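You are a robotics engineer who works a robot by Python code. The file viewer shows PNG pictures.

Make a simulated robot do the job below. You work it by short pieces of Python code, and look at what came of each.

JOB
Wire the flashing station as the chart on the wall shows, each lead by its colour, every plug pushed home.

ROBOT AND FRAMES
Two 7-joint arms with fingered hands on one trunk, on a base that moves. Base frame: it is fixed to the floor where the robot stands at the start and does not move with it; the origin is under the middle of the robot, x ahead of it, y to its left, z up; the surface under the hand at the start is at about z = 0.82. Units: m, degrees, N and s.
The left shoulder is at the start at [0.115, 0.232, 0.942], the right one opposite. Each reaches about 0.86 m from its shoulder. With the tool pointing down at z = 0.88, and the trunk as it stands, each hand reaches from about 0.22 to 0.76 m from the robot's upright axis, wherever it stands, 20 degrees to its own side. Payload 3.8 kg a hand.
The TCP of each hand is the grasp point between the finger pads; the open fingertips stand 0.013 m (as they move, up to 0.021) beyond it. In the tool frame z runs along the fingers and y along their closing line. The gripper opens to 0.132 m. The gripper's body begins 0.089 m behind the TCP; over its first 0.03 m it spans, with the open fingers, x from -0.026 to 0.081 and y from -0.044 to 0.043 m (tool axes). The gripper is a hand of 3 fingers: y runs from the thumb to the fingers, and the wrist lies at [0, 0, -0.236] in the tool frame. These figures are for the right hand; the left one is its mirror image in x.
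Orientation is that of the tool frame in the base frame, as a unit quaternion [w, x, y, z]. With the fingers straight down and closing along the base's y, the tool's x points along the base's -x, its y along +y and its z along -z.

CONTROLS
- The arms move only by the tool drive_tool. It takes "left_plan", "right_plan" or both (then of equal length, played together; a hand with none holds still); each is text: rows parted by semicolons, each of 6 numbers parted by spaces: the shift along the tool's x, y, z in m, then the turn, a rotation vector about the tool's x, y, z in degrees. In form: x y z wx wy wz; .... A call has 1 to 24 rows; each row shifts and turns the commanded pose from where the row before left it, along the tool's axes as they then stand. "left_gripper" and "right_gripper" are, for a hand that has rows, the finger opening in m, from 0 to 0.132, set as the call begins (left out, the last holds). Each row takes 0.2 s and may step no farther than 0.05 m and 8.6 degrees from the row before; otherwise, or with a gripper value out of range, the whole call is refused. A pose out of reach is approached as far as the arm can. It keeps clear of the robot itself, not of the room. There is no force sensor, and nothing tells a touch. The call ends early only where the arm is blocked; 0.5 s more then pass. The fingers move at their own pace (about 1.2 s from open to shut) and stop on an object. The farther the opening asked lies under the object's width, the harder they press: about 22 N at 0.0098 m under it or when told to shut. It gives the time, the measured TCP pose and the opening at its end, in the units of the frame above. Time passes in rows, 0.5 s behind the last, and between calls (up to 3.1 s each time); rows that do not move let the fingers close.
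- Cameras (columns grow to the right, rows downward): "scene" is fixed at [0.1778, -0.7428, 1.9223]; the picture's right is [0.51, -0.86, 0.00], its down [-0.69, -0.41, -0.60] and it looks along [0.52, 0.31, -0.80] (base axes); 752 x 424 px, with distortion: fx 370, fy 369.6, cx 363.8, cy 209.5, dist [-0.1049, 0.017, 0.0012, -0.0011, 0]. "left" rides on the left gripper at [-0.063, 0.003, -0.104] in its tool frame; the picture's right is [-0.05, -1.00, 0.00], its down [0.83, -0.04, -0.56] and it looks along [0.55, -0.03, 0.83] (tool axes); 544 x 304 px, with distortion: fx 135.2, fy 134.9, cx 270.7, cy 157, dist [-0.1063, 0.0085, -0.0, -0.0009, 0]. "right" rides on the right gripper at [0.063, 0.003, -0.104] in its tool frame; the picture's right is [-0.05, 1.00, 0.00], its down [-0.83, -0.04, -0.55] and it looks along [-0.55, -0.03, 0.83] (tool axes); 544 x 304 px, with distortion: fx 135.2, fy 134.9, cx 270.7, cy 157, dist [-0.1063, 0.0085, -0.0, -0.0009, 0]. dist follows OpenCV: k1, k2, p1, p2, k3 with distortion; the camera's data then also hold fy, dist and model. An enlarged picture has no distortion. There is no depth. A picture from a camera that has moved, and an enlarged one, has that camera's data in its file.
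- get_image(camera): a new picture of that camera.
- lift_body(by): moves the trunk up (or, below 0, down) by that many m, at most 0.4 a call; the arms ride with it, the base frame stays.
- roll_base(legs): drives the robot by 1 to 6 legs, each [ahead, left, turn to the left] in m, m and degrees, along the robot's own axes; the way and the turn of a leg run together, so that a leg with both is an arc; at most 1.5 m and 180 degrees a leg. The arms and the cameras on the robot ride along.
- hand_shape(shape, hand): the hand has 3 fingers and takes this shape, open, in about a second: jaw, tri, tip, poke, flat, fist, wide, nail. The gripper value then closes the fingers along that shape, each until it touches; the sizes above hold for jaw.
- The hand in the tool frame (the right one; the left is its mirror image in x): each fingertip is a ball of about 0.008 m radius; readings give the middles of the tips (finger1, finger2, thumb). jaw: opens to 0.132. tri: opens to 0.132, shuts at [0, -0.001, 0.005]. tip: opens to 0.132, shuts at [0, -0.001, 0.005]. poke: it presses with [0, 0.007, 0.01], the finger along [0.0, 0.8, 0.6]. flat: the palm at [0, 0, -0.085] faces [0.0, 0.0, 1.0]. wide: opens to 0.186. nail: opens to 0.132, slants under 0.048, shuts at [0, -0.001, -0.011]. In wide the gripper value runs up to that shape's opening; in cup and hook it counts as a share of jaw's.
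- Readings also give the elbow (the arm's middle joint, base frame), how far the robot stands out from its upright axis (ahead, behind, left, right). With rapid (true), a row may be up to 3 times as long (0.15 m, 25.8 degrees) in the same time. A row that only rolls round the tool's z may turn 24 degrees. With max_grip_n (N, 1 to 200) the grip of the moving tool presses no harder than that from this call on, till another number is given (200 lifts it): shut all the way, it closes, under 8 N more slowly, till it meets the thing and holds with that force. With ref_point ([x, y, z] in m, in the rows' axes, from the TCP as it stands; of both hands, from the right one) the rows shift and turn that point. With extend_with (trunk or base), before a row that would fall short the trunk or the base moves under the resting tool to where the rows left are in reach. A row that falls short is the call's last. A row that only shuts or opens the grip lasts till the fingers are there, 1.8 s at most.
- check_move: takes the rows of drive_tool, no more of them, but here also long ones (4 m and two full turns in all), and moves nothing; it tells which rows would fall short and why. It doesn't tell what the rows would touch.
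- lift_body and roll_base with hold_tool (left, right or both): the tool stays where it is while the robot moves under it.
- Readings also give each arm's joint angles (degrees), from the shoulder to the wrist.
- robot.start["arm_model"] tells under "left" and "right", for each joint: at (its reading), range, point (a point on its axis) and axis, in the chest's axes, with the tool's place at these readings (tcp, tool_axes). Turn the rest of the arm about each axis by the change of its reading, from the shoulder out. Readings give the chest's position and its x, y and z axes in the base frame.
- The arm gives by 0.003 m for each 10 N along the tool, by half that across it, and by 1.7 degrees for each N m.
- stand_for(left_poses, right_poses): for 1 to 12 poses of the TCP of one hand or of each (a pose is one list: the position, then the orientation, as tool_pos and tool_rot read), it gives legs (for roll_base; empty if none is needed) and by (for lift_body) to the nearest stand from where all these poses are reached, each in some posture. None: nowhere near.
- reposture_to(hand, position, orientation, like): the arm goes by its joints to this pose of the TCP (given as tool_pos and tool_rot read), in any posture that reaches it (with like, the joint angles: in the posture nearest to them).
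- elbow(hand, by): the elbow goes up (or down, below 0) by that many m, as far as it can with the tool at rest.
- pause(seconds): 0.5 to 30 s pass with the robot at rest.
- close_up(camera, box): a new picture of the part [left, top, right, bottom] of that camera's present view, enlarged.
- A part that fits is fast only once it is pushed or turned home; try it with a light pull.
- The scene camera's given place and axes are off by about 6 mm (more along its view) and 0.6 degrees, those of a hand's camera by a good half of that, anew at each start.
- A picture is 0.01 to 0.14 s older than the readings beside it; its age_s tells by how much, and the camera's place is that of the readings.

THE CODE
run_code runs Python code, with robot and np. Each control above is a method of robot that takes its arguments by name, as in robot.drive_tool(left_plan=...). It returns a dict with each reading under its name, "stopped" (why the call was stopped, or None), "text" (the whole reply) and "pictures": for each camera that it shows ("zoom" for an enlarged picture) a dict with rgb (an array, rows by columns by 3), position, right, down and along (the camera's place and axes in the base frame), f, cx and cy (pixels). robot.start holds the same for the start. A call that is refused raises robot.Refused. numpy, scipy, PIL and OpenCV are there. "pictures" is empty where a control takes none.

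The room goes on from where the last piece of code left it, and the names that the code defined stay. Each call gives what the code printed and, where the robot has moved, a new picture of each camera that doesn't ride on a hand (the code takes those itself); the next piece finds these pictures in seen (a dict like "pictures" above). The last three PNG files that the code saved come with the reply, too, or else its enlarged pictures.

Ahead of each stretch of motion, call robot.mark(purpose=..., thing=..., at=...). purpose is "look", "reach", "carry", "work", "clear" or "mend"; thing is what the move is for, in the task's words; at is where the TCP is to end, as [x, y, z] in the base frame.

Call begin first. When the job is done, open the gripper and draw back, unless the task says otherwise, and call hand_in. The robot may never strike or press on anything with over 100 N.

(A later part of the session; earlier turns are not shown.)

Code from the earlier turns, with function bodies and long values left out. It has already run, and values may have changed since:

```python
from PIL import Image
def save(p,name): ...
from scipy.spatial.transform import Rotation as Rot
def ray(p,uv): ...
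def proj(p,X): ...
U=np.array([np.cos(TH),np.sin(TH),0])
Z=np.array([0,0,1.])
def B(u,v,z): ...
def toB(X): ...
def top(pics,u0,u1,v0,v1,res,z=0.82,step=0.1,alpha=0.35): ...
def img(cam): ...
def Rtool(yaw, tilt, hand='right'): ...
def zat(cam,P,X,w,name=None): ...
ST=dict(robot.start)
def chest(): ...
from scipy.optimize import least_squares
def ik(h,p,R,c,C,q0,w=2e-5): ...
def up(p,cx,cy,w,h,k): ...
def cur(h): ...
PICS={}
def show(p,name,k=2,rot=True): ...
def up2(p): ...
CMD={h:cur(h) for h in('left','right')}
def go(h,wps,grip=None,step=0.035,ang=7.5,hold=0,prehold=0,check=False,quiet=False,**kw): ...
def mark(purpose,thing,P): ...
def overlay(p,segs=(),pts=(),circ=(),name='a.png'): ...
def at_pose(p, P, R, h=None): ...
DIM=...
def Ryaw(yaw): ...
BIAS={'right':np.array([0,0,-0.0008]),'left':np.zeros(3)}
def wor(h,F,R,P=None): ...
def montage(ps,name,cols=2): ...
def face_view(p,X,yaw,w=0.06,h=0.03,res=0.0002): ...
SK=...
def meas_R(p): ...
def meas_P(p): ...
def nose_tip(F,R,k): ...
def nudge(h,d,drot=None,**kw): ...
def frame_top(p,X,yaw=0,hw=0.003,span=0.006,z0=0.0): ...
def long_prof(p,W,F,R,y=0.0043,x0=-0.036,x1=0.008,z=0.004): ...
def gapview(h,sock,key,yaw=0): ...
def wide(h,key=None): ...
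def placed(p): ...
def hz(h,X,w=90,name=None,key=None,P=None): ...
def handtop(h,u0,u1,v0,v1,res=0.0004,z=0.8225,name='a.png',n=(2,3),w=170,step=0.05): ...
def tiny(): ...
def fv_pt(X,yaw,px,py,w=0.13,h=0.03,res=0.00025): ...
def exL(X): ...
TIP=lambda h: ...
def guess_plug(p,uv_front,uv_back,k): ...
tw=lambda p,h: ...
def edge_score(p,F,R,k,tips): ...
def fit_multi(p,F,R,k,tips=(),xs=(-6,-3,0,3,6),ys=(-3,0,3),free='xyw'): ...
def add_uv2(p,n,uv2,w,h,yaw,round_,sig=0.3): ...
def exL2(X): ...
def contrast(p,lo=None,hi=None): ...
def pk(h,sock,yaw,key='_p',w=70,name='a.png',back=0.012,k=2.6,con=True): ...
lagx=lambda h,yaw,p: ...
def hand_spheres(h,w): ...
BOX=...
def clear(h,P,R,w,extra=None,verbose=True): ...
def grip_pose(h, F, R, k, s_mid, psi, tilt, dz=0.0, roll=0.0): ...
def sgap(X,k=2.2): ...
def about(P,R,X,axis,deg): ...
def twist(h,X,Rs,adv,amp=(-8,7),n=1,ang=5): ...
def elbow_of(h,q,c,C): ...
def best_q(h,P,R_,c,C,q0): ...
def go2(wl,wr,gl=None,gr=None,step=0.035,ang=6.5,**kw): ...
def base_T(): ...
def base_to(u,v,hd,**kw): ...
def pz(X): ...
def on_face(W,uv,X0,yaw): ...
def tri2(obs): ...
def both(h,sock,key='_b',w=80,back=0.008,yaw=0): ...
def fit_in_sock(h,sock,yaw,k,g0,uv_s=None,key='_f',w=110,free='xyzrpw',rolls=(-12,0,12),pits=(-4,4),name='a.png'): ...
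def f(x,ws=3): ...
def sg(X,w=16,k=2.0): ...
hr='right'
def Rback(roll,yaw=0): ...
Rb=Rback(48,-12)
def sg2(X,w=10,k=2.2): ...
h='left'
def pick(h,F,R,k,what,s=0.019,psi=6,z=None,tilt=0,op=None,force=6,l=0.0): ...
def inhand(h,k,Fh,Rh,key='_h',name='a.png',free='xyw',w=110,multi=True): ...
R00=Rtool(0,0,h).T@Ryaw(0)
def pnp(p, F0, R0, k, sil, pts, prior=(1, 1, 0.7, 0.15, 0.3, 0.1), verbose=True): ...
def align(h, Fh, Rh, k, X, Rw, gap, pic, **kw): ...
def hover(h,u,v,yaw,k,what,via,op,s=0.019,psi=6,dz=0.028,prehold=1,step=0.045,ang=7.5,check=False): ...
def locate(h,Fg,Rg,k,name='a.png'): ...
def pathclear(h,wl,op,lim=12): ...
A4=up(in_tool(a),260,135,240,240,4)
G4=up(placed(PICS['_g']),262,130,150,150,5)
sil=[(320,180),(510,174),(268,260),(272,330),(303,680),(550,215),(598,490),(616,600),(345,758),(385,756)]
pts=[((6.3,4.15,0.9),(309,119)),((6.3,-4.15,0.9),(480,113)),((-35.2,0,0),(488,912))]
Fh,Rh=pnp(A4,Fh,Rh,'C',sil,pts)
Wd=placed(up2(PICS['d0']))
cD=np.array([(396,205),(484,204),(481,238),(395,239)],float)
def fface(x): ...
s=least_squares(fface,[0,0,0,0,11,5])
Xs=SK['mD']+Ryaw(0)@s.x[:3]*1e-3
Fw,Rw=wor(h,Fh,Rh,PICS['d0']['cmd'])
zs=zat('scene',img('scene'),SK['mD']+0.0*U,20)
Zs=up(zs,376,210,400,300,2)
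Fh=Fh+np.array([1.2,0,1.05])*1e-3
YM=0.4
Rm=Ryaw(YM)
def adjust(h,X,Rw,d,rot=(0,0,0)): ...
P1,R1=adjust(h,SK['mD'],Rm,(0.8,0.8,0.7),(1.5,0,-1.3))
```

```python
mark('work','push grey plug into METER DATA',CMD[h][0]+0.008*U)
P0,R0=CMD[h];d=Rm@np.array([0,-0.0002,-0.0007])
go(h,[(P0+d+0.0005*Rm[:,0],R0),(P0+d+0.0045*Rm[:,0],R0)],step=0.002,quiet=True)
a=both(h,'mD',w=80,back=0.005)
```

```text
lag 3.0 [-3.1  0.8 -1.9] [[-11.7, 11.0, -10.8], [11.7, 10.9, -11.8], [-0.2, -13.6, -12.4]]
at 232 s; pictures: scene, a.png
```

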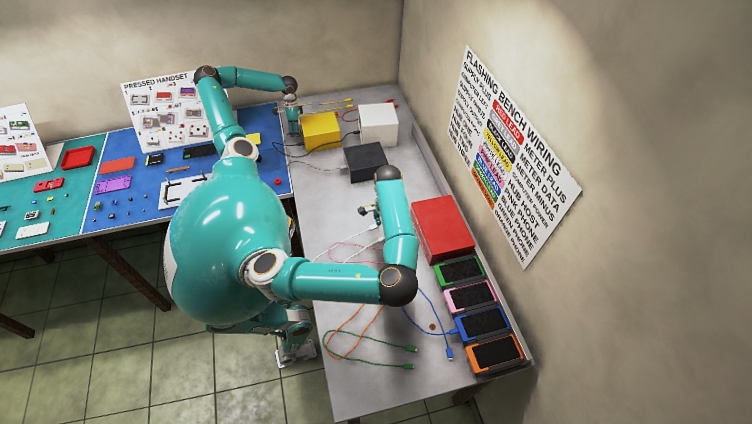

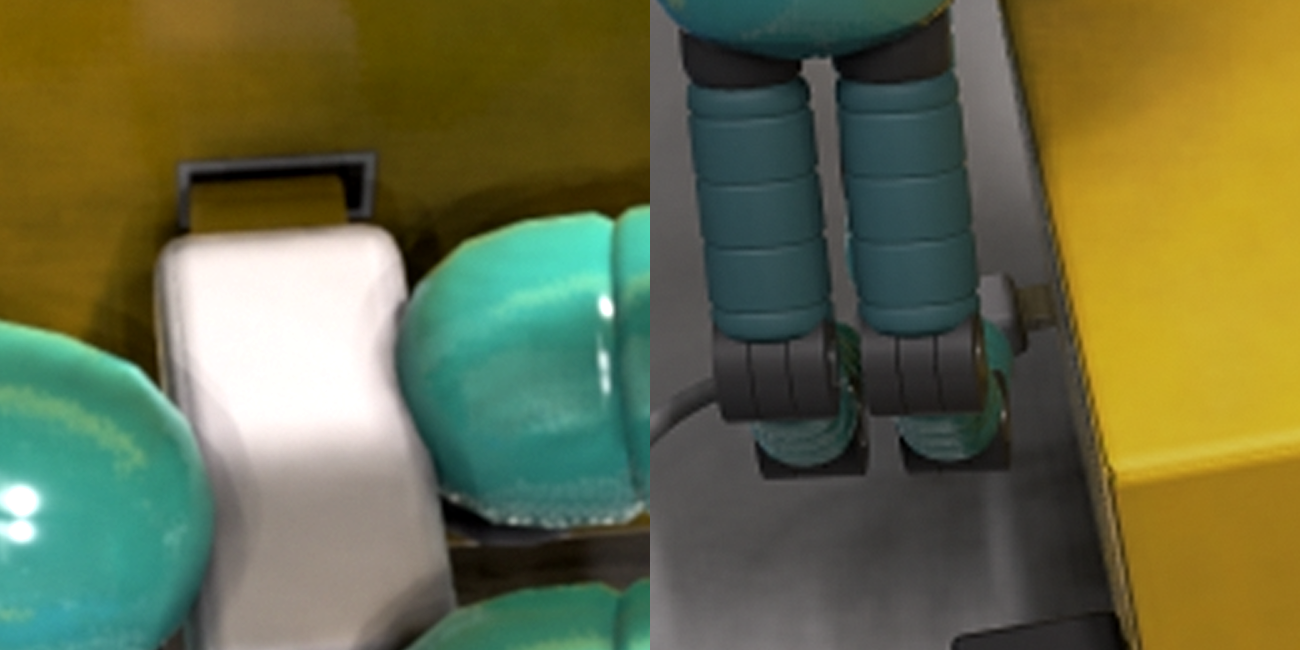

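```python
P0,R0=CMD[h]
go(h,[(P0+Rm@np.array([0.0003,-0.0008,0.0002]),R0),(P0+Rm@np.array([0.002,-0.0008,0.0002]),R0)],grip=0.0,max_grip_n=18,prehold=1,step=0.002,quiet=True)
a=both(h,'mD',w=80,back=0.005)
```

```text
lag 3.9 [-3.9  0.7 -0.6] [[-11.8, 10.5, -10.7], [11.7, 10.9, -11.8], [-0.6, -13.4, -11.8]]
at 233 s; pictures: scene, a.png
```

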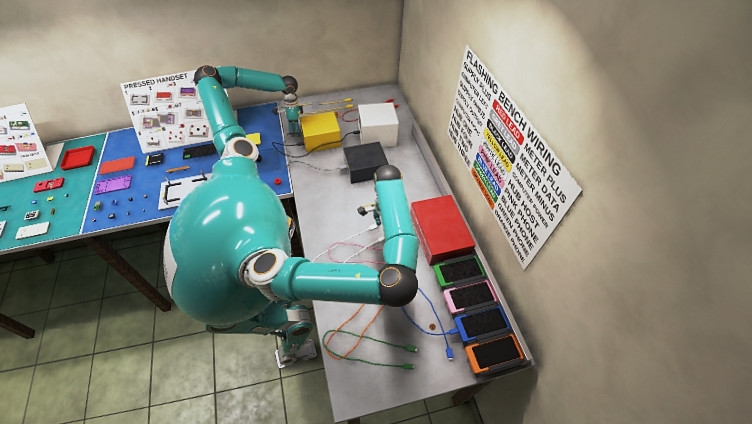

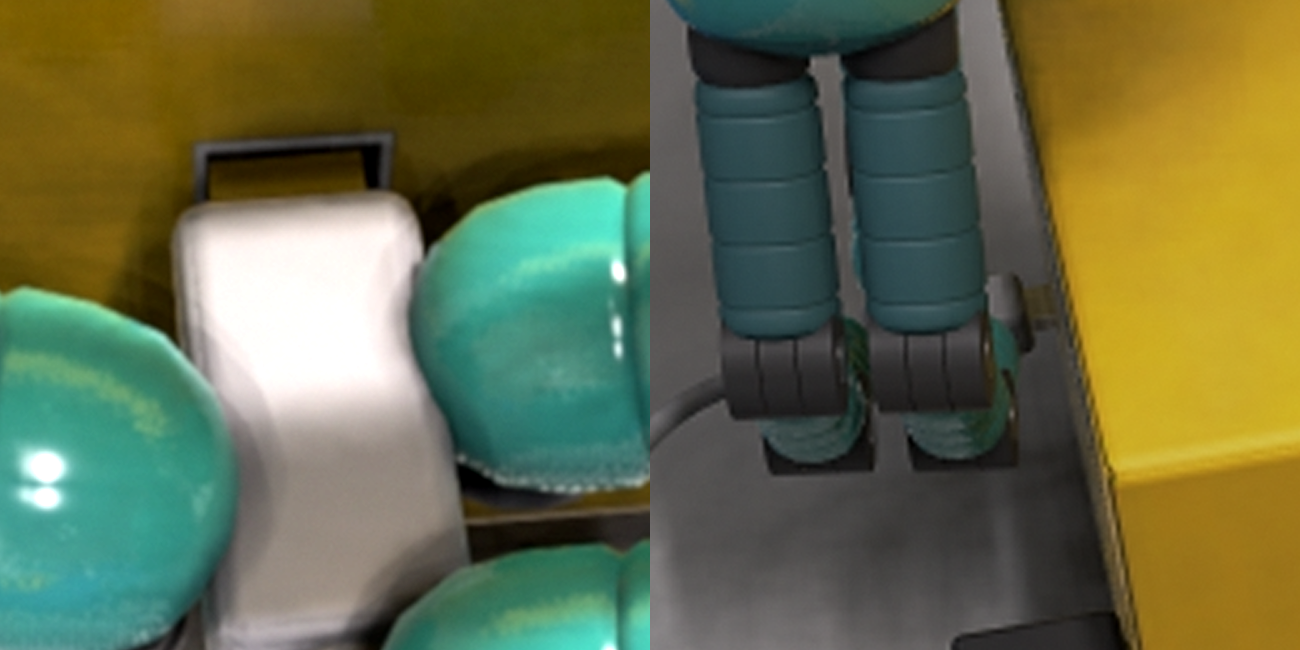

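```python
nudge(h,Rm@np.array([0.003,-0.0007,0.0]),step=0.0016,quiet=True)
a=both(h,'mD',w=80,back=0.005)
```

```text
lag 3.2 [-3.4  2.6 -0.7] [[-11.8, 10.5, -10.7], [11.7, 10.9, -11.8], [-0.6, -13.4, -11.8]]
at 233 s; pictures: scene, a.png
```

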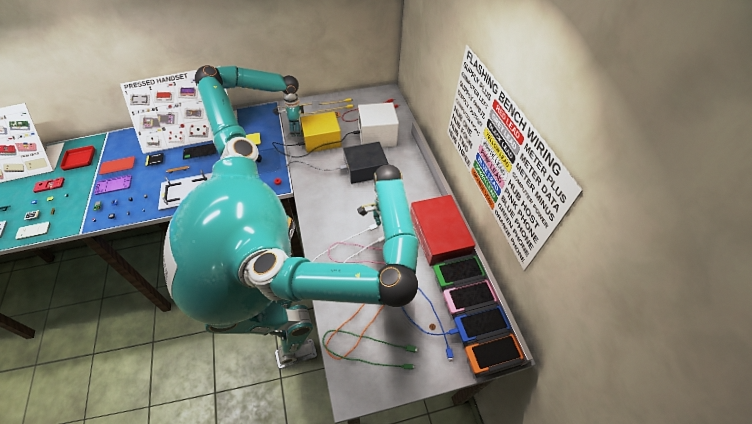

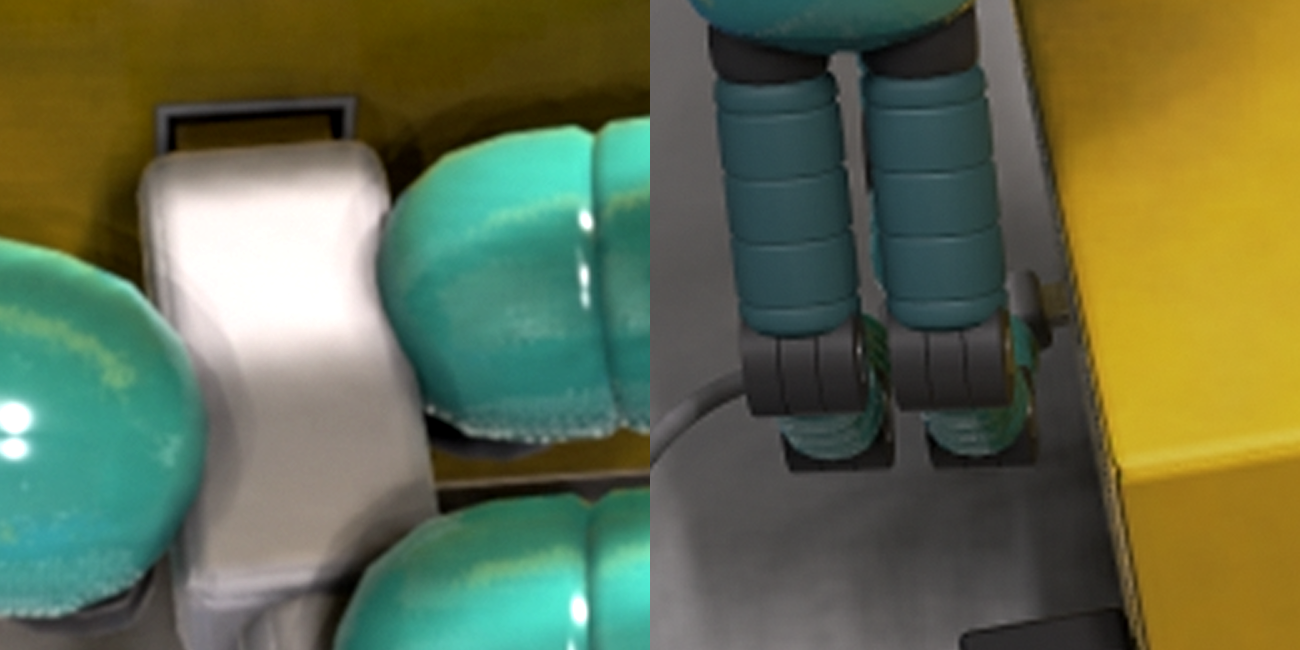

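```python
P0,R0=CMD[h]
go(h,[(P0+Rm@np.array(d)*1e-3,R0) for d in[(0.5,1.0,0.9),(1.2,1.6,-0.4),(2.0,0.8,0.3),(2.8,0.9,0.2)]],quiet=True)
a=both(h,'mD',w=80,back=0.005)
```

```text
lag 3.7 [-3.2  2.3 -0.7] [[-11.8, 10.5, -10.7], [11.7, 10.9, -11.8], [-0.6, -13.4, -11.8]]
at 235 s; pictures: scene, a.png
```

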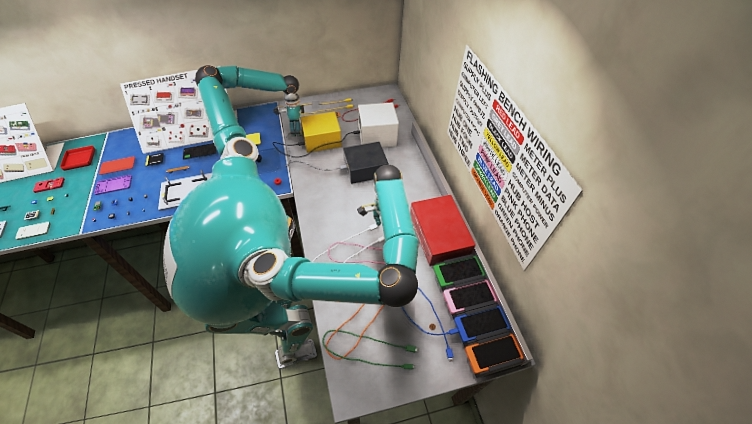

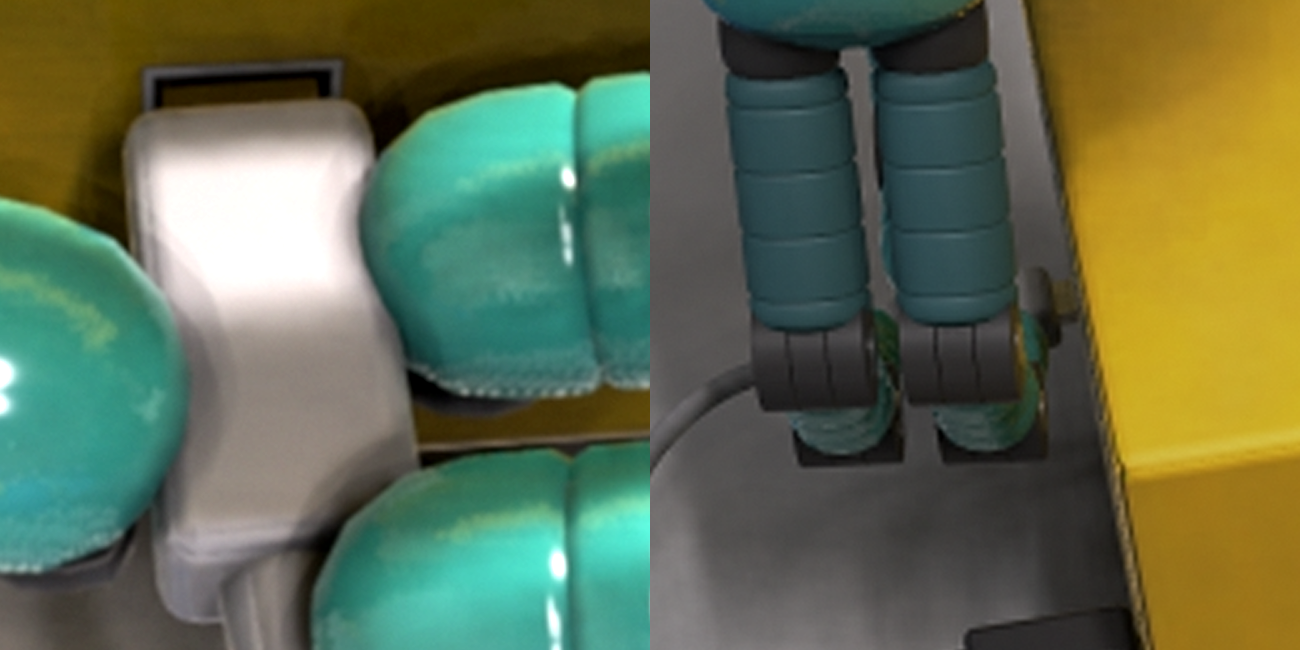

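```python
Pb=B(0.858,0.782,0.887)
wr=[(B(0.87,0.48,0.99),Rback(22,-4)),(B(0.862,0.69,0.97),Rback(42,-11)),(B(0.860,0.768,0.93),Rb),(Pb+0.02*Z,Rb)]
go(hr,wr+[(Pb,Rb)],step=0.045,ang=7.5,check=True)
mark('reach','meter (to steady it)',Pb)
go2([(CMD[h][0]-0.002*U,CMD[h][1])],wr,gr=0.002,step=0.045,ang=7.5)
a=hz(hr,B(0.83,0.76,0.914),120,None,'rc');Wm=at_pose(up2(a),0.5*(meas_P(a)+cur(hr)[0]),meas_R(a))
print((toB(0.5*(meas_P(a)+cur(hr)[0])-CMD[hr][0])*1e3).round(1))
for X in[B(0.83,0.76,0.914),B(0.834,0.76,0.914),B(0.83,0.764,0.914)]:print(proj(Wm,X).round(0))
save(Wm,'a.png')
```

```text
15 every row is in reach
right fingertips at the last pose, as now bent (base frame): [[1.154, -0.05, 0.908], [1.167, -0.071, 0.908], [1.137, -0.075, 0.879]]
left [0.6566 0.8629 0.8504] [-9.93 -0.46 -2.57] w 0.0066 q [90, 126, -84, 112, 110, -69, -104]
right [0.8549 0.7812 0.9073] [-11.31   0.47  48.34] w 0.0002 q [125, -11, -77, 34, 92, -39, 1]
[-3.5 -0.9 -0.3]
[558. 312.]
[544. 271.]
[521. 341.]
at 240 s; pictures: scene, a.png
```

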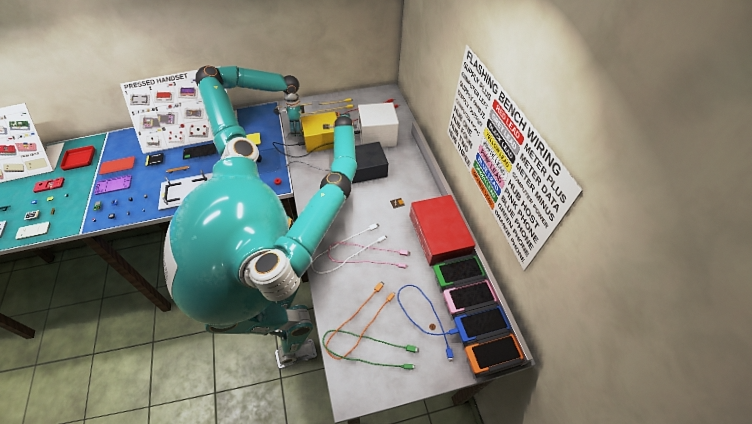

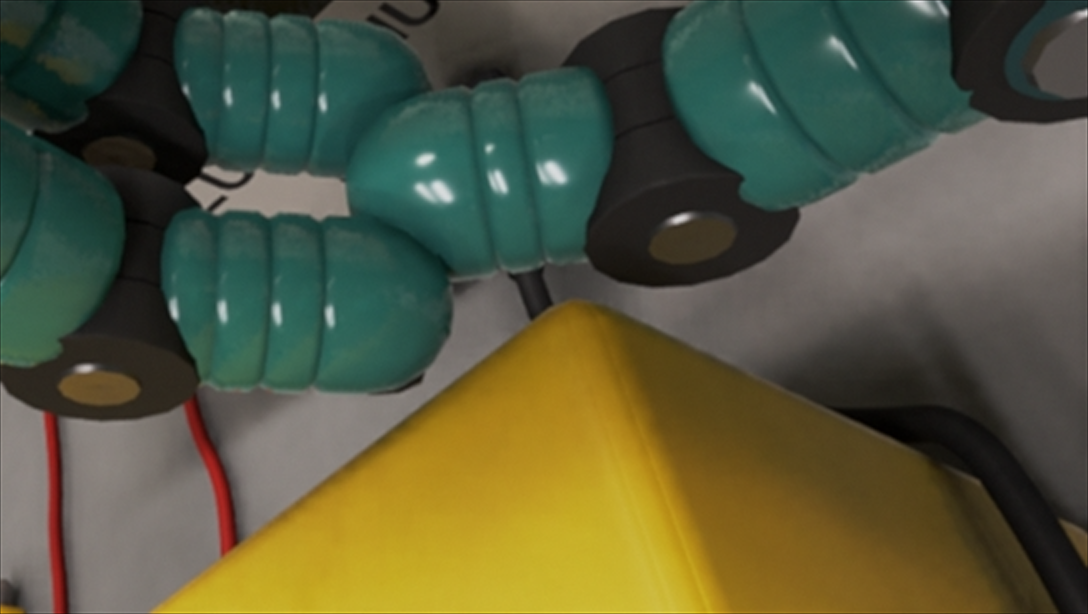

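```python
Pc=B(0.851,0.781,0.887)
mark('work','steady the meter',Pc)
go(hr,[(Pb+0.008*Z,Rb),(Pb-0.002*U,Rb),(Pc,Rb)],step=0.013)
mark('work','push grey plug home in METER DATA',CMD[h][0]+0.007*U)
nudge(h,Rm@np.array([0.0065,0.0005,0]),step=0.0022,quiet=True)
a=both(h,'mD',w=80,back=0.0);print((toB(cur(hr)[0]-CMD[hr][0])*1e3).round(1))
```

```text
right [0.8504 0.7808 0.8863] [-11.46   0.72  48.16] w 0.0002 q [123, -10, -79, 36, 89, -37, 5]
   off cmd mm [-0.6 -0.2 -0.7] deg [ 0.1  -0.35  0.19]
lag 5.3 [-5.   0.3 -3.1] [[-12.3, 10.2, -11.8], [12.3, 9.9, -11.4], [-0.5, -12.3, -13.4]]
[-0.5 -0.5 -0.6]
at 245 s; pictures: scene, a.png
```

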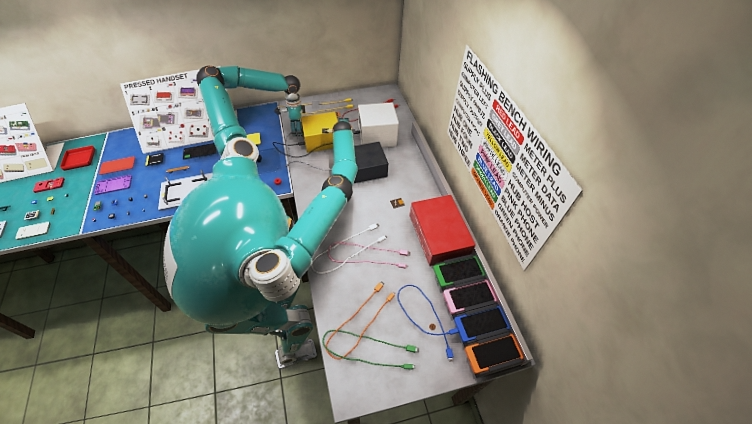

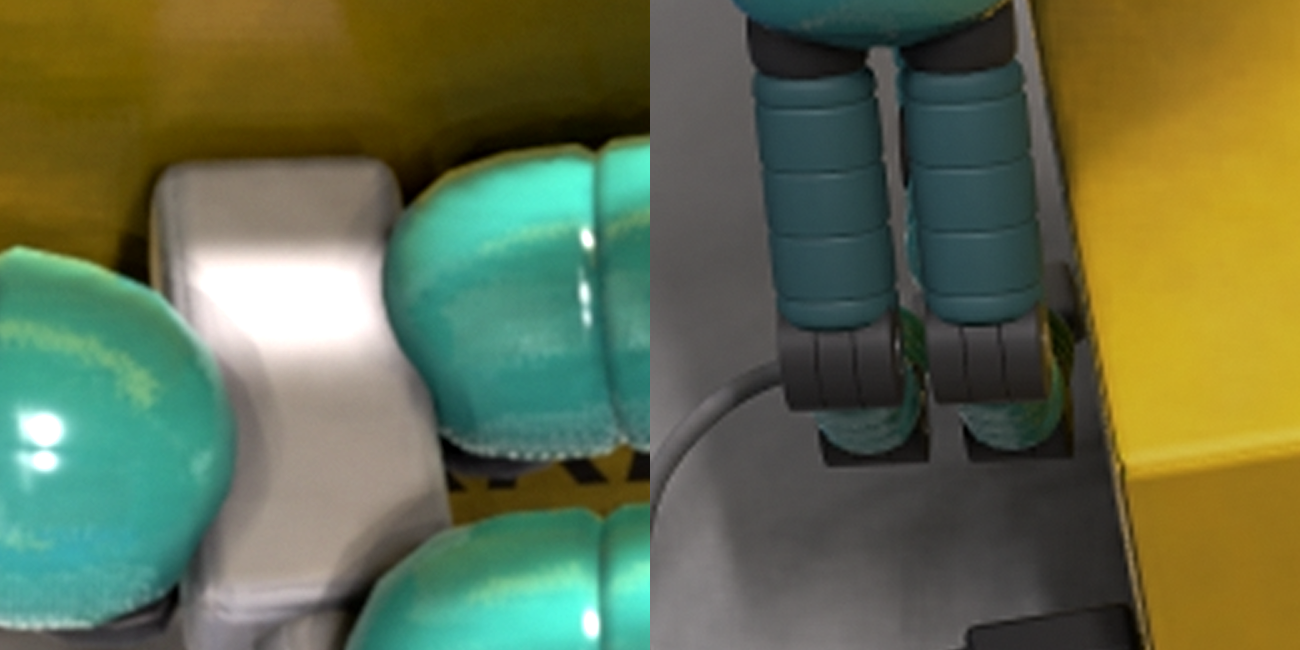

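```python
def fv(p,X,yaw,du,w=0.06,hh=0.045): return face_view(p,X+du*1e-3*Ryaw(yaw)[:,0],yaw,w,hh,0.0001)
Xv=SK['mD']+0.012*Z
b=hz(h,Xv,150,None,'c5')
mark('work','light pull on grey plug',CMD[h][0]-0.008*U)
go2([(CMD[h][0]-0.008*Rm[:,0],CMD[h][1])],[(CMD[hr][0]+0.005*U,Rb)],step=0.004)
b2=hz(h,Xv,150,None,'c6');print(round(lagx(h,0,b2)*1e3,1))
montage([fv(PICS['mref'],Xv,YM,0),fv(b,Xv,YM,9.5),fv(b2,Xv,YM,1.7),sg2(SK['mD']+0.016*U,10,2.0)],'b.png',2)
```

```text
left [0.6603 0.8646 0.8511] [-10.19  -0.2   -2.57] w 0.0067 q [90, 125, -84, 112, 110, -69, -104]
right [0.854  0.7809 0.8871] [-11.37   0.27  48.29] w 0.0002 q [123, -11, -78, 34, 90, -37, 2]
-2.1
at 252 s; pictures: scene, b.png
```

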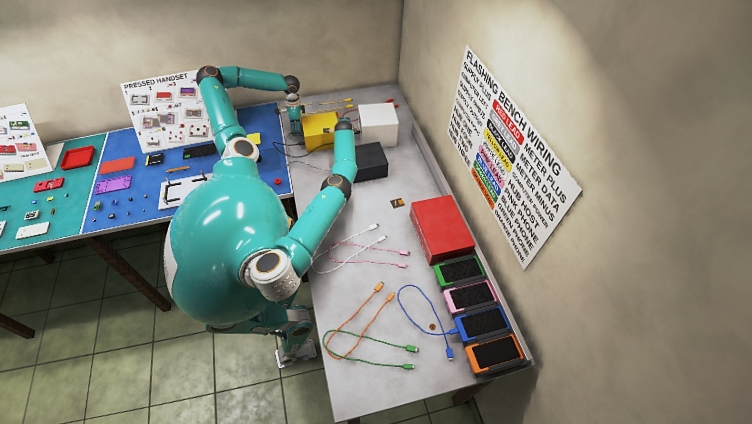

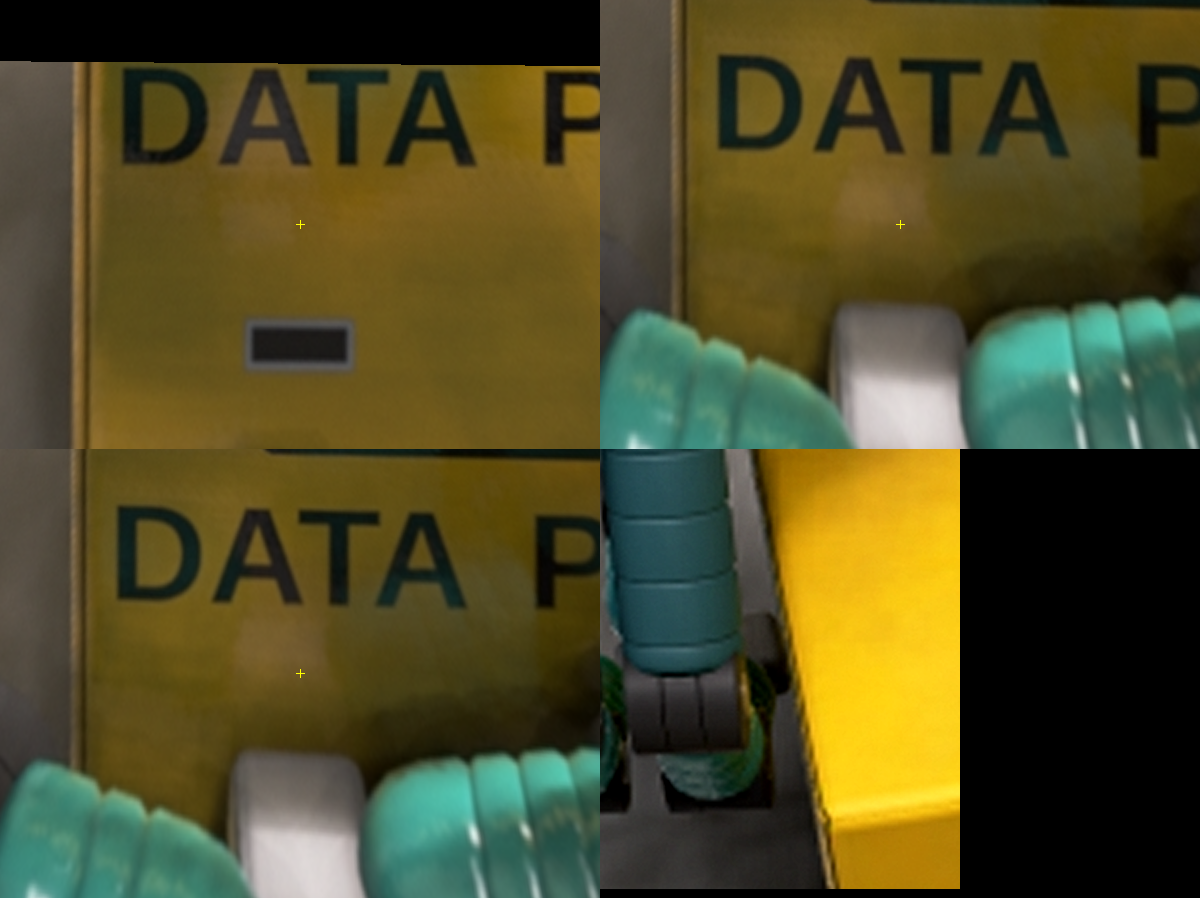

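```python
S=img('scene');tiles3=[S]+[zat('scene',S,B(u,v,0.82),75) for u in(0.5,0.68,0.86,1.06) for v in(0.95,1.1)]
Image.fromarray(top(tiles3,0.35,1.2,0.8,1.22,0.0008,z=0.824,step=0.05,alpha=0.18)).save('a.png')
zs=zat('scene',S,B(0.4,1.05,0.92),130,'b.png')
for px in[(220,67),(236,137)]:
    o,d=ray(S,px);o=toB(o);d=toB(d);print([(o+d*(uu-o[0])/d[0]).round(3) for uu in(0.40,)], (o+d*(0.822-o[2])/d[2]).round(3),(o+d*(1.17-o[1])/d[1]).round(3))
```

```text
[array([0.4  , 1.091, 1.086])] [0.32  1.559 0.822] [0.386 1.17  1.041]
[array([0.4  , 0.925, 0.837])] [0.396 0.943 0.822] [0.353 1.17  0.636]
at 261 s; pictures: a.png, b.png
```

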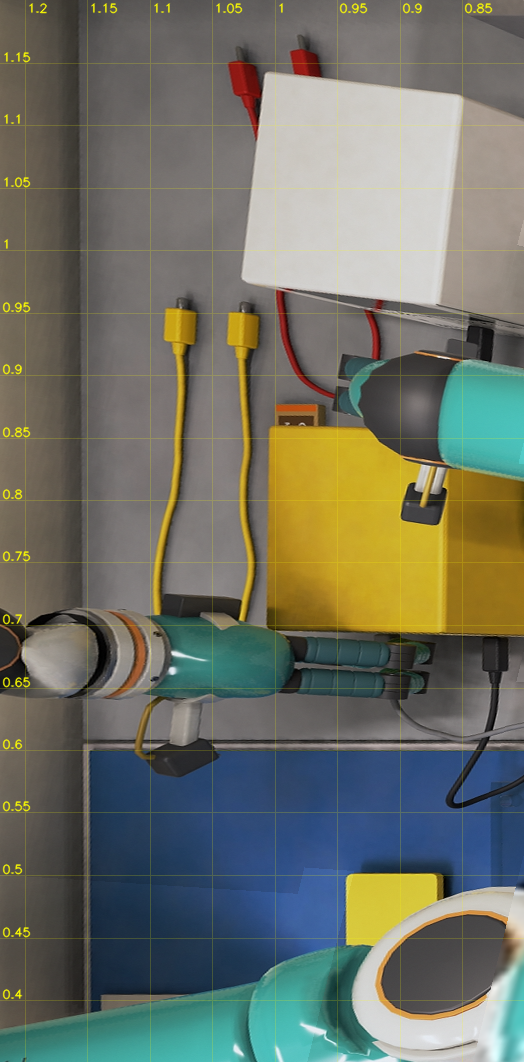

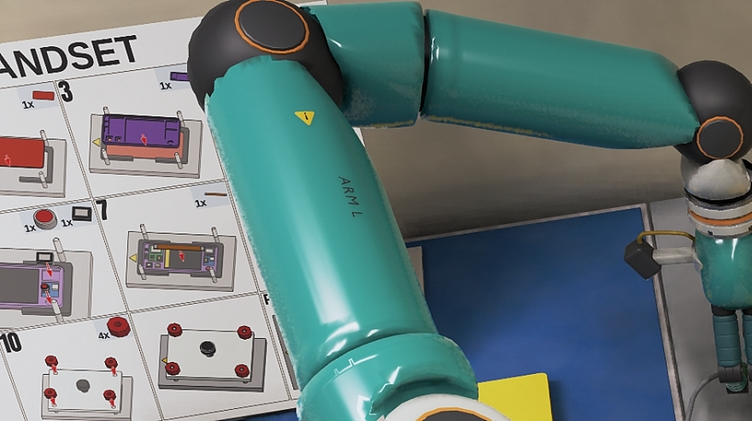

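```python
BOX['wallL']=(B(0,1.255,0),0,1.3,0.2,2.0)
P0,R0=CMD[h];Pr0=CMD[hr][0]
wl=[(P0,R0),(P0-0.002*U+0.006*Z,R0),(P0-0.008*U+0.035*Z,R0),(B(0.64,0.92,0.905),Rtool(10,0,h)),(B(0.66,1.02,0.885),Rtool(50,0,h)),(B(0.672,1.045,0.853),Rtool(68,0,h))]
wr=[(Pr0+0.04*Z,Rb),(B(0.865,0.69,0.97),Rback(42,-11)),(B(0.92,0.42,0.98),Rback(22,-4))]
pathclear(h,wl,0.02);go(h,wl,step=0.045,ang=8.3,check=True)
```

```text
[0.657 0.863 0.853] 0.33 {'meter': (np.float64(1.4), [12.0, 18.0, -11.0])}
[0.657 0.863 0.853] 0.67 {'meter': (np.float64(1.4), [12.0, 18.0, -11.0])}
[0.657 0.863 0.853] 1 {'meter': (np.float64(1.4), [12.0, 18.0, -11.0])}
[0.655 0.863 0.859] 0.33 {'meter': (np.float64(2.0), [12.0, 18.0, -11.0])}
[0.655 0.863 0.859] 0.67 {'meter': (np.float64(2.7), [12.0, 18.0, -11.0])}
[0.655 0.863 0.859] 1 {'meter': (np.float64(3.4), [12.0, 18.0, -11.0])}
[0.649 0.863 0.888] 0.33 {'meter': (np.float64(5.3), [12.0, 18.0, -11.0])}
[0.649 0.863 0.888] 0.67 {'meter': (np.float64(7.4), [12.0, 18.0, -11.0])}
[0.649 0.863 0.888] 1 {'meter': (np.float64(9.4), [12.0, 18.0, -11.0])}
[0.64  0.92  0.905] 0.33 {'meter': (np.float64(0.9), [12.0, 39.0, -20.0])}
[0.64  0.92  0.905] 0.67 {'meter': (np.float64(4.6), [12.0, 39.0, -20.0])}
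[0.64  0.92  0.905] 1 {'meter': (np.float64(9.7), [12.0, 39.0, -20.0])}
14 every row is in reach
left fingertips at the last pose, as now bent (base frame): [[1.211, 0.239, 0.862], [1.233, 0.248, 0.861], [1.213, 0.264, 0.863]]
at 263 s; pictures: scene
```

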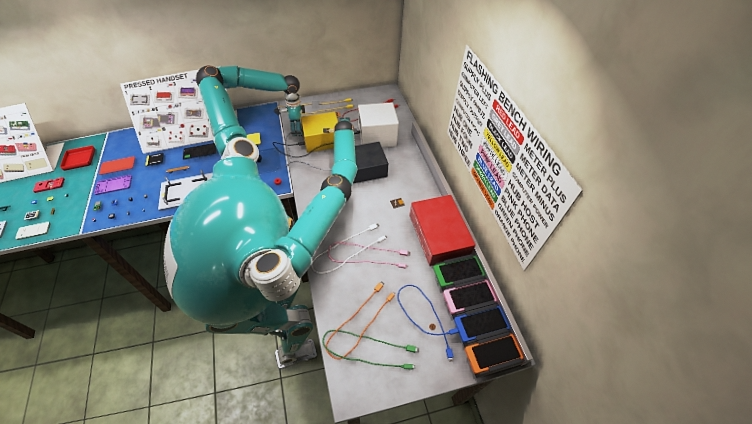

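```python
wl[2]=(P0-0.012*U+0.035*Z,R0);wl[3]=(B(0.628,0.93,0.905),Rtool(8,0,h))
mark('reach','yellow lead (cord loop)',B(0.672,1.045,0.8185))
go2(wl,wr,gl=0.021,step=0.045,ang=8.3)
ps=handtop(h,0.60,1.0,0.88,1.16,res=0.0005,z=0.8225,name='a.png',n=(3,2))
w=wide(h);show(w,'b.png',rot=False)
```

```text
left [0.6731 1.0454 0.8503] [ 6.81e+01 -1.10e-01  2.00e-02] w 0.0215 q [84, 111, -84, 65, 118, -75, -59]
right [0.9201 0.4188 0.9786] [-3.84  0.18 22.02] w 0.0002 q [128, 48, -77, 91, 108, -71, -5]
at 274 s; pictures: scene, a.png, b.png
```

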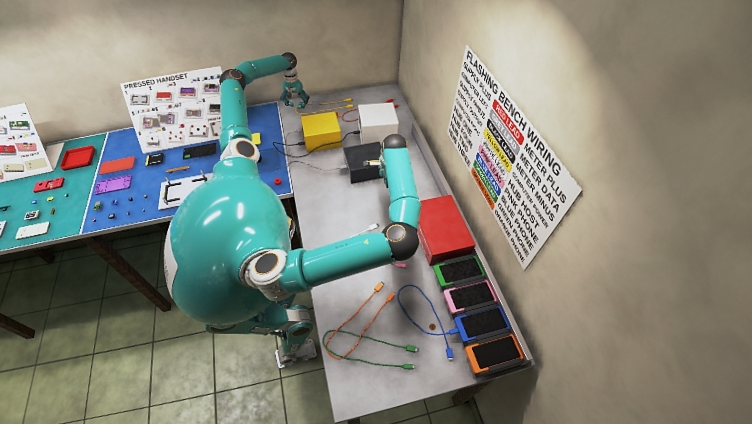

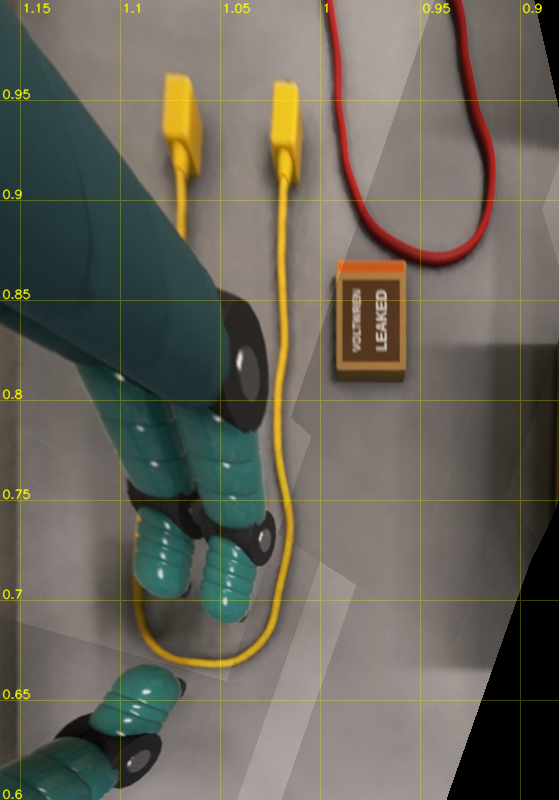

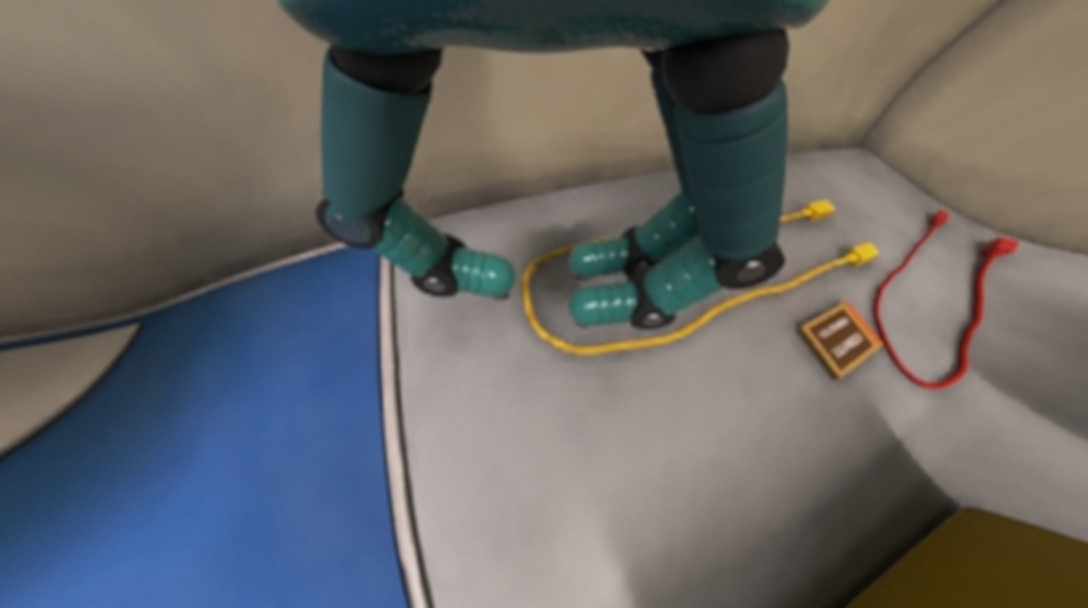

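```python
Pp=B(0.671,1.044,0.818)-np.r_[BIAS[h][:2],0];Rp=Rtool(78,0,h)
go(h,[(Pp+0.011*Z,Rp),(Pp,Rp)],step=0.025)
go(h,[],grip=0.0,hold=1,max_grip_n=12,quiet=True)
mark('carry','yellow lead (draw it into reach)',B(0.505,1.015,0.828))
go(h,[(Pp+0.008*Z,Rp),(Pp+0.016*Z-0.004*U,Rp)],quiet=True);print(np.round(np.array(ST[h+'_fingertips'])*1e3,1).tolist())
a=hz(h,TIP(h),170,None,'_h');show(a,'a.png',rot=False)
wl=[(B(0.58,1.036,0.836),Rtool(60,0,h)),(B(0.507,1.015,0.836),Rtool(42,0,h)),(B(0.505,1.014,0.828),Rtool(40,0,h))]
go(h,wl,step=0.03,check=True)
for q in wl:
    s_,e=ik(h,q[0],q[1],*chest(),np.array(ST[h+'_joint angles']));print(s_.round(0),elbow_of(h,s_,*chest()).round(2))
```

```text
left [0.6735 1.0453 0.8184] [78.02 -0.1  -0.33] w 0.0216 q [81, 109, -86, 65, 121, -69, -50]
   off cmd mm [3.5 1.2 0.4] deg [-0.16 -0.3   0.02]
[[-11.8, 10.5, -13.8], [12.7, 2.7, -10.3], [-0.3, -7.0, -12.0]]
7 every row is in reach
left fingertips at the last pose, as now bent (base frame): [[1.066, 0.342, 0.838], [1.09, 0.346, 0.834], [1.079, 0.356, 0.836]]
[ 82. 124. -94.  79. 125. -64. -73.] [0.4  0.83 1.19]
[  88.  135. -104.   89.  122.  -61.  -94.] [0.34 0.81 1.2 ]
[  88.  135. -105.   90.  122.  -59.  -96.] [0.34 0.81 1.2 ]
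at 282 s; pictures: scene, a.png
```

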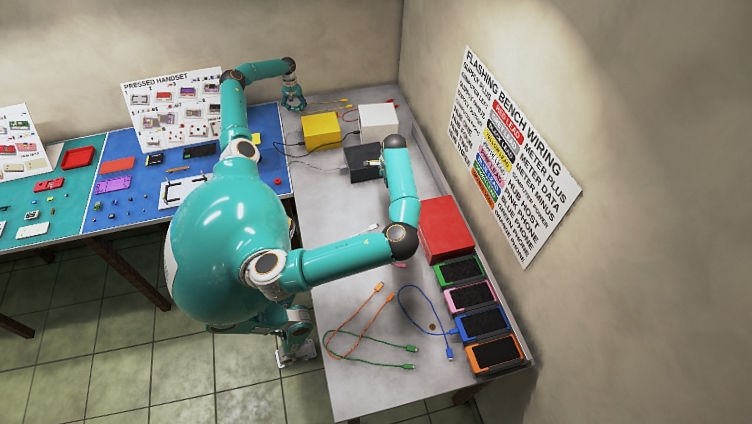

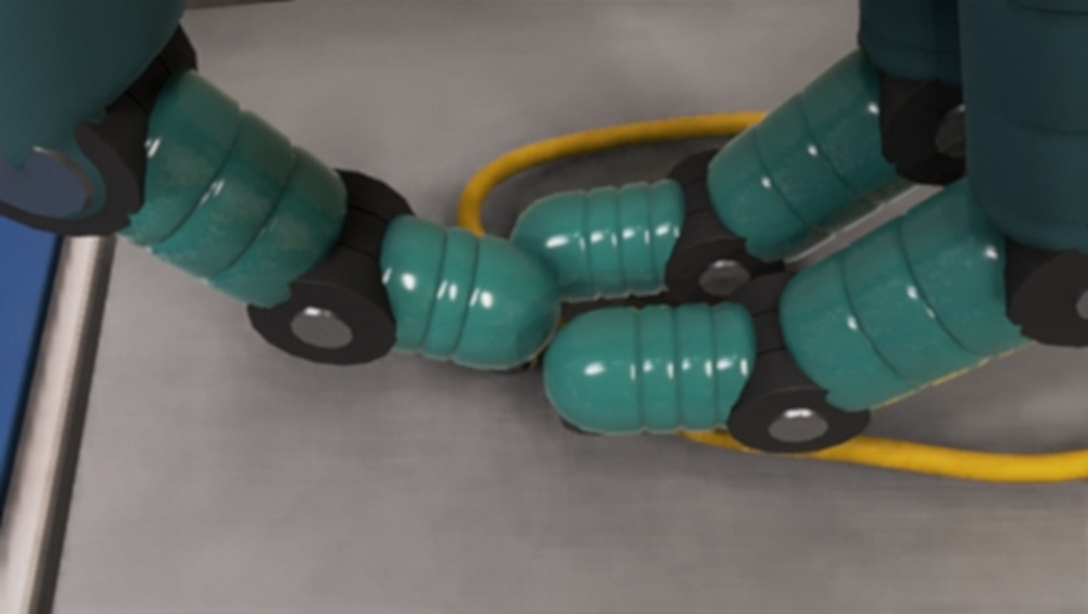

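```python
W=placed(up2(PICS['_h']))
cordT=[B(u,v,0.8225) for u,v in[(0.72,1.092),(0.69,1.090),(0.674,1.077),(0.669,1.052),(0.675,1.032),(0.695,1.021),(0.73,1.016)]]
overlay(W,[(cordT,(255,0,255))],name='a.png')
zs=zat('scene',img('scene'),B(0.69,1.045,0.83),36,'b.png')
```

```text
at 285 s; pictures: a.png, b.png
```

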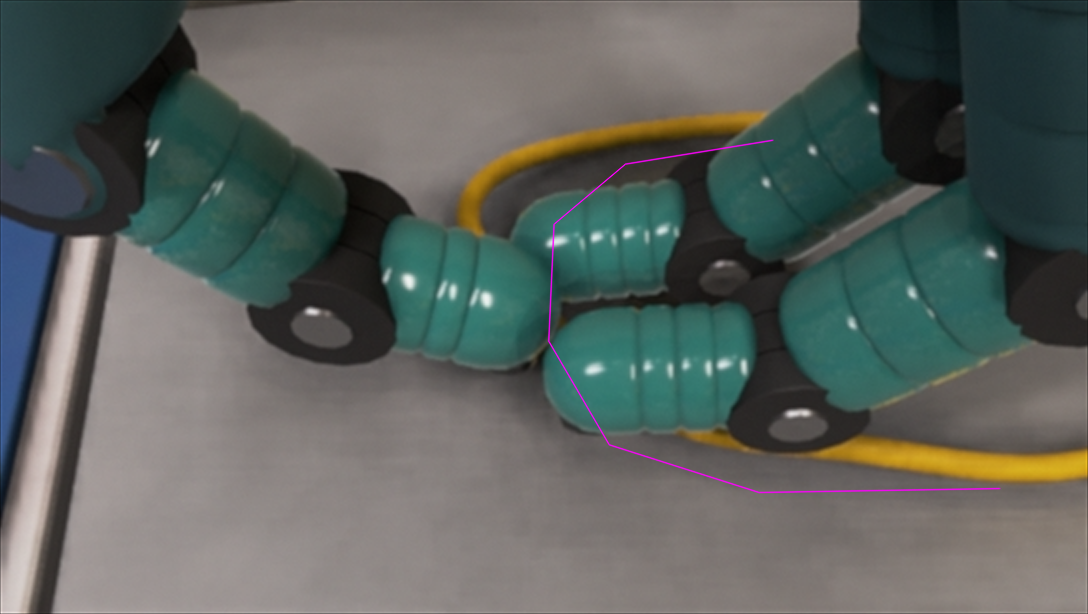

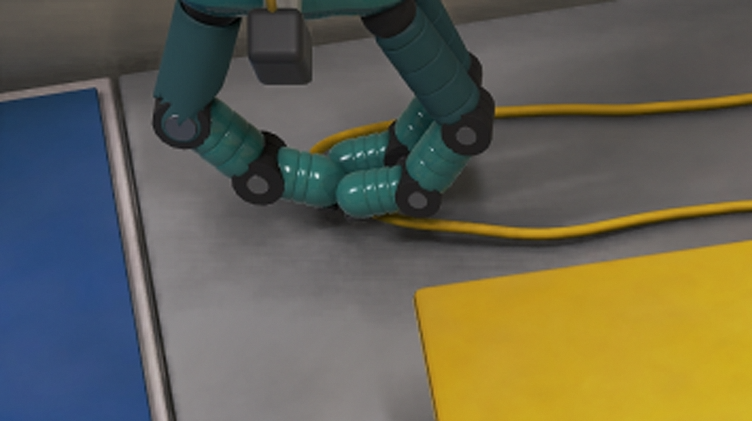

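```python
go(h,wl,step=0.03)
S=img('scene');t=[S]+[zat('scene',S,B(u,1.04,0.82),75) for u in(0.55,0.72,0.88)]
Image.fromarray(top(t,0.45,1.0,0.85,1.2,0.0007,z=0.824,step=0.05,alpha=0.18)).save('a.png')
w=wide(h);show(w,'b.png',rot=False)
```

```text
left [0.5056 1.0157 0.8254] [40.11 -0.22 -0.24] w 0.0002 q [83, 133, -104, 89, 126, -57, -98]
   off cmd mm [ 0.6  1.7 -2.6] deg [-0.32  0.01  0.11]
at 293 s; pictures: scene, a.png, b.png
```

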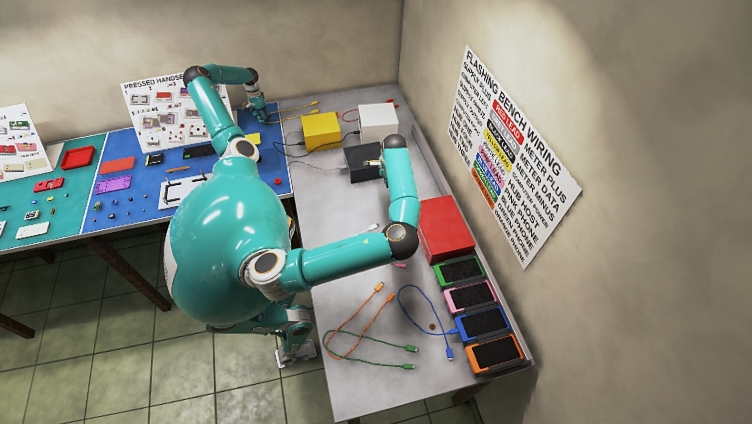

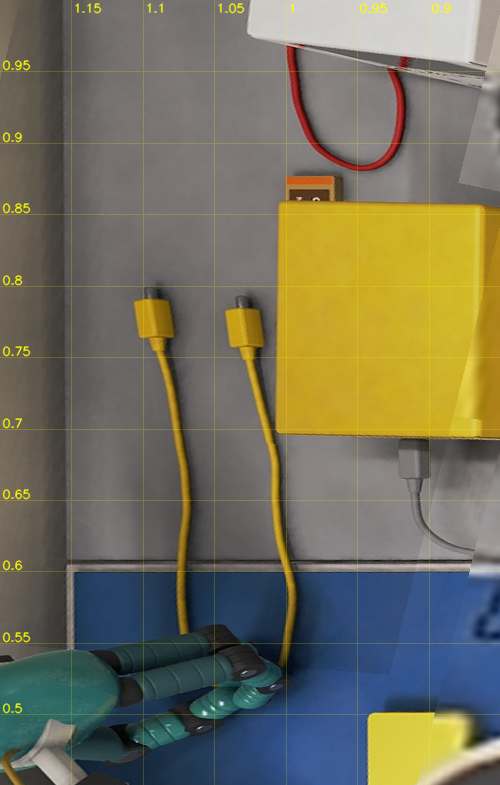

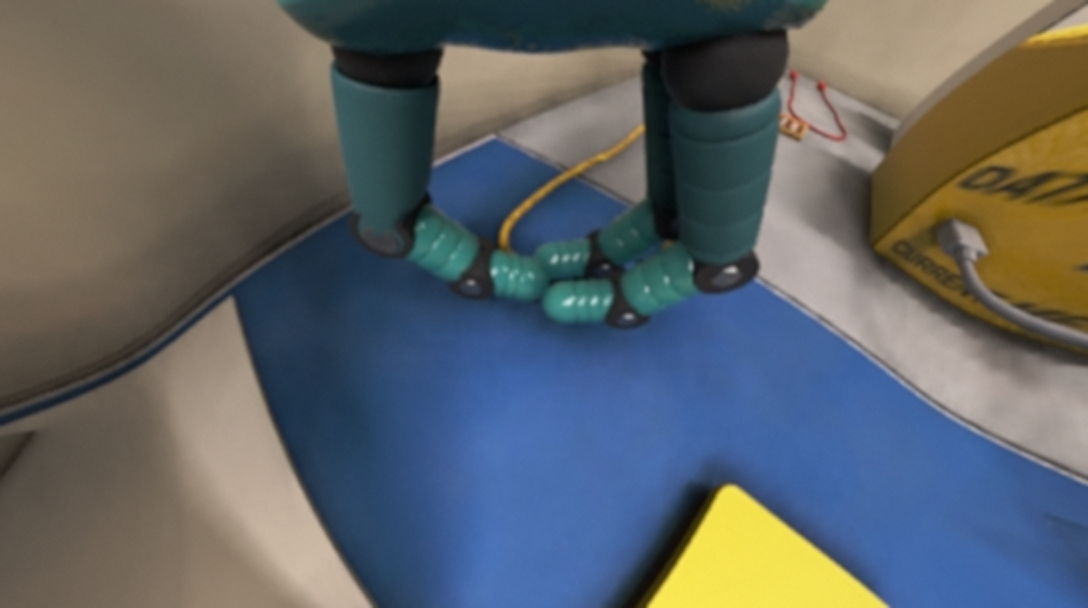

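```python
go(h,[(B(0.482,1.002,0.829),Rtool(42,0,h))],step=0.03,quiet=True)
P0,R0=CMD[h]
F,R=hover(h,0.738,1.016,9,'D','yellow lead, first plug',[(P0+0.03*Z+0.005*U,R0),(B(0.62,1.01,0.885),Rtool(20,0,h))],0.021,prehold=2,psi=5)
w=wide(h);show(w,'b.png',rot=False)
```

```text
left [0.7344 1.017  0.8441] [ 3.92  0.04 -0.11] w 0.0188 q [84, 104, -77, 64, 112, -77, -115]
   off cmd mm [ 2.2  1.9 -2.4] deg [-0.1  -0.05 -0.08]
score 5.0 fit {'x': np.float64(-0.03), 'y': np.float64(-0.07), 'w': np.float64(-0.46)} n 80 rms 0.34
[0.7486 1.0179 0.8262] 8.1
at 303 s; pictures: scene, a.png, b.png
```

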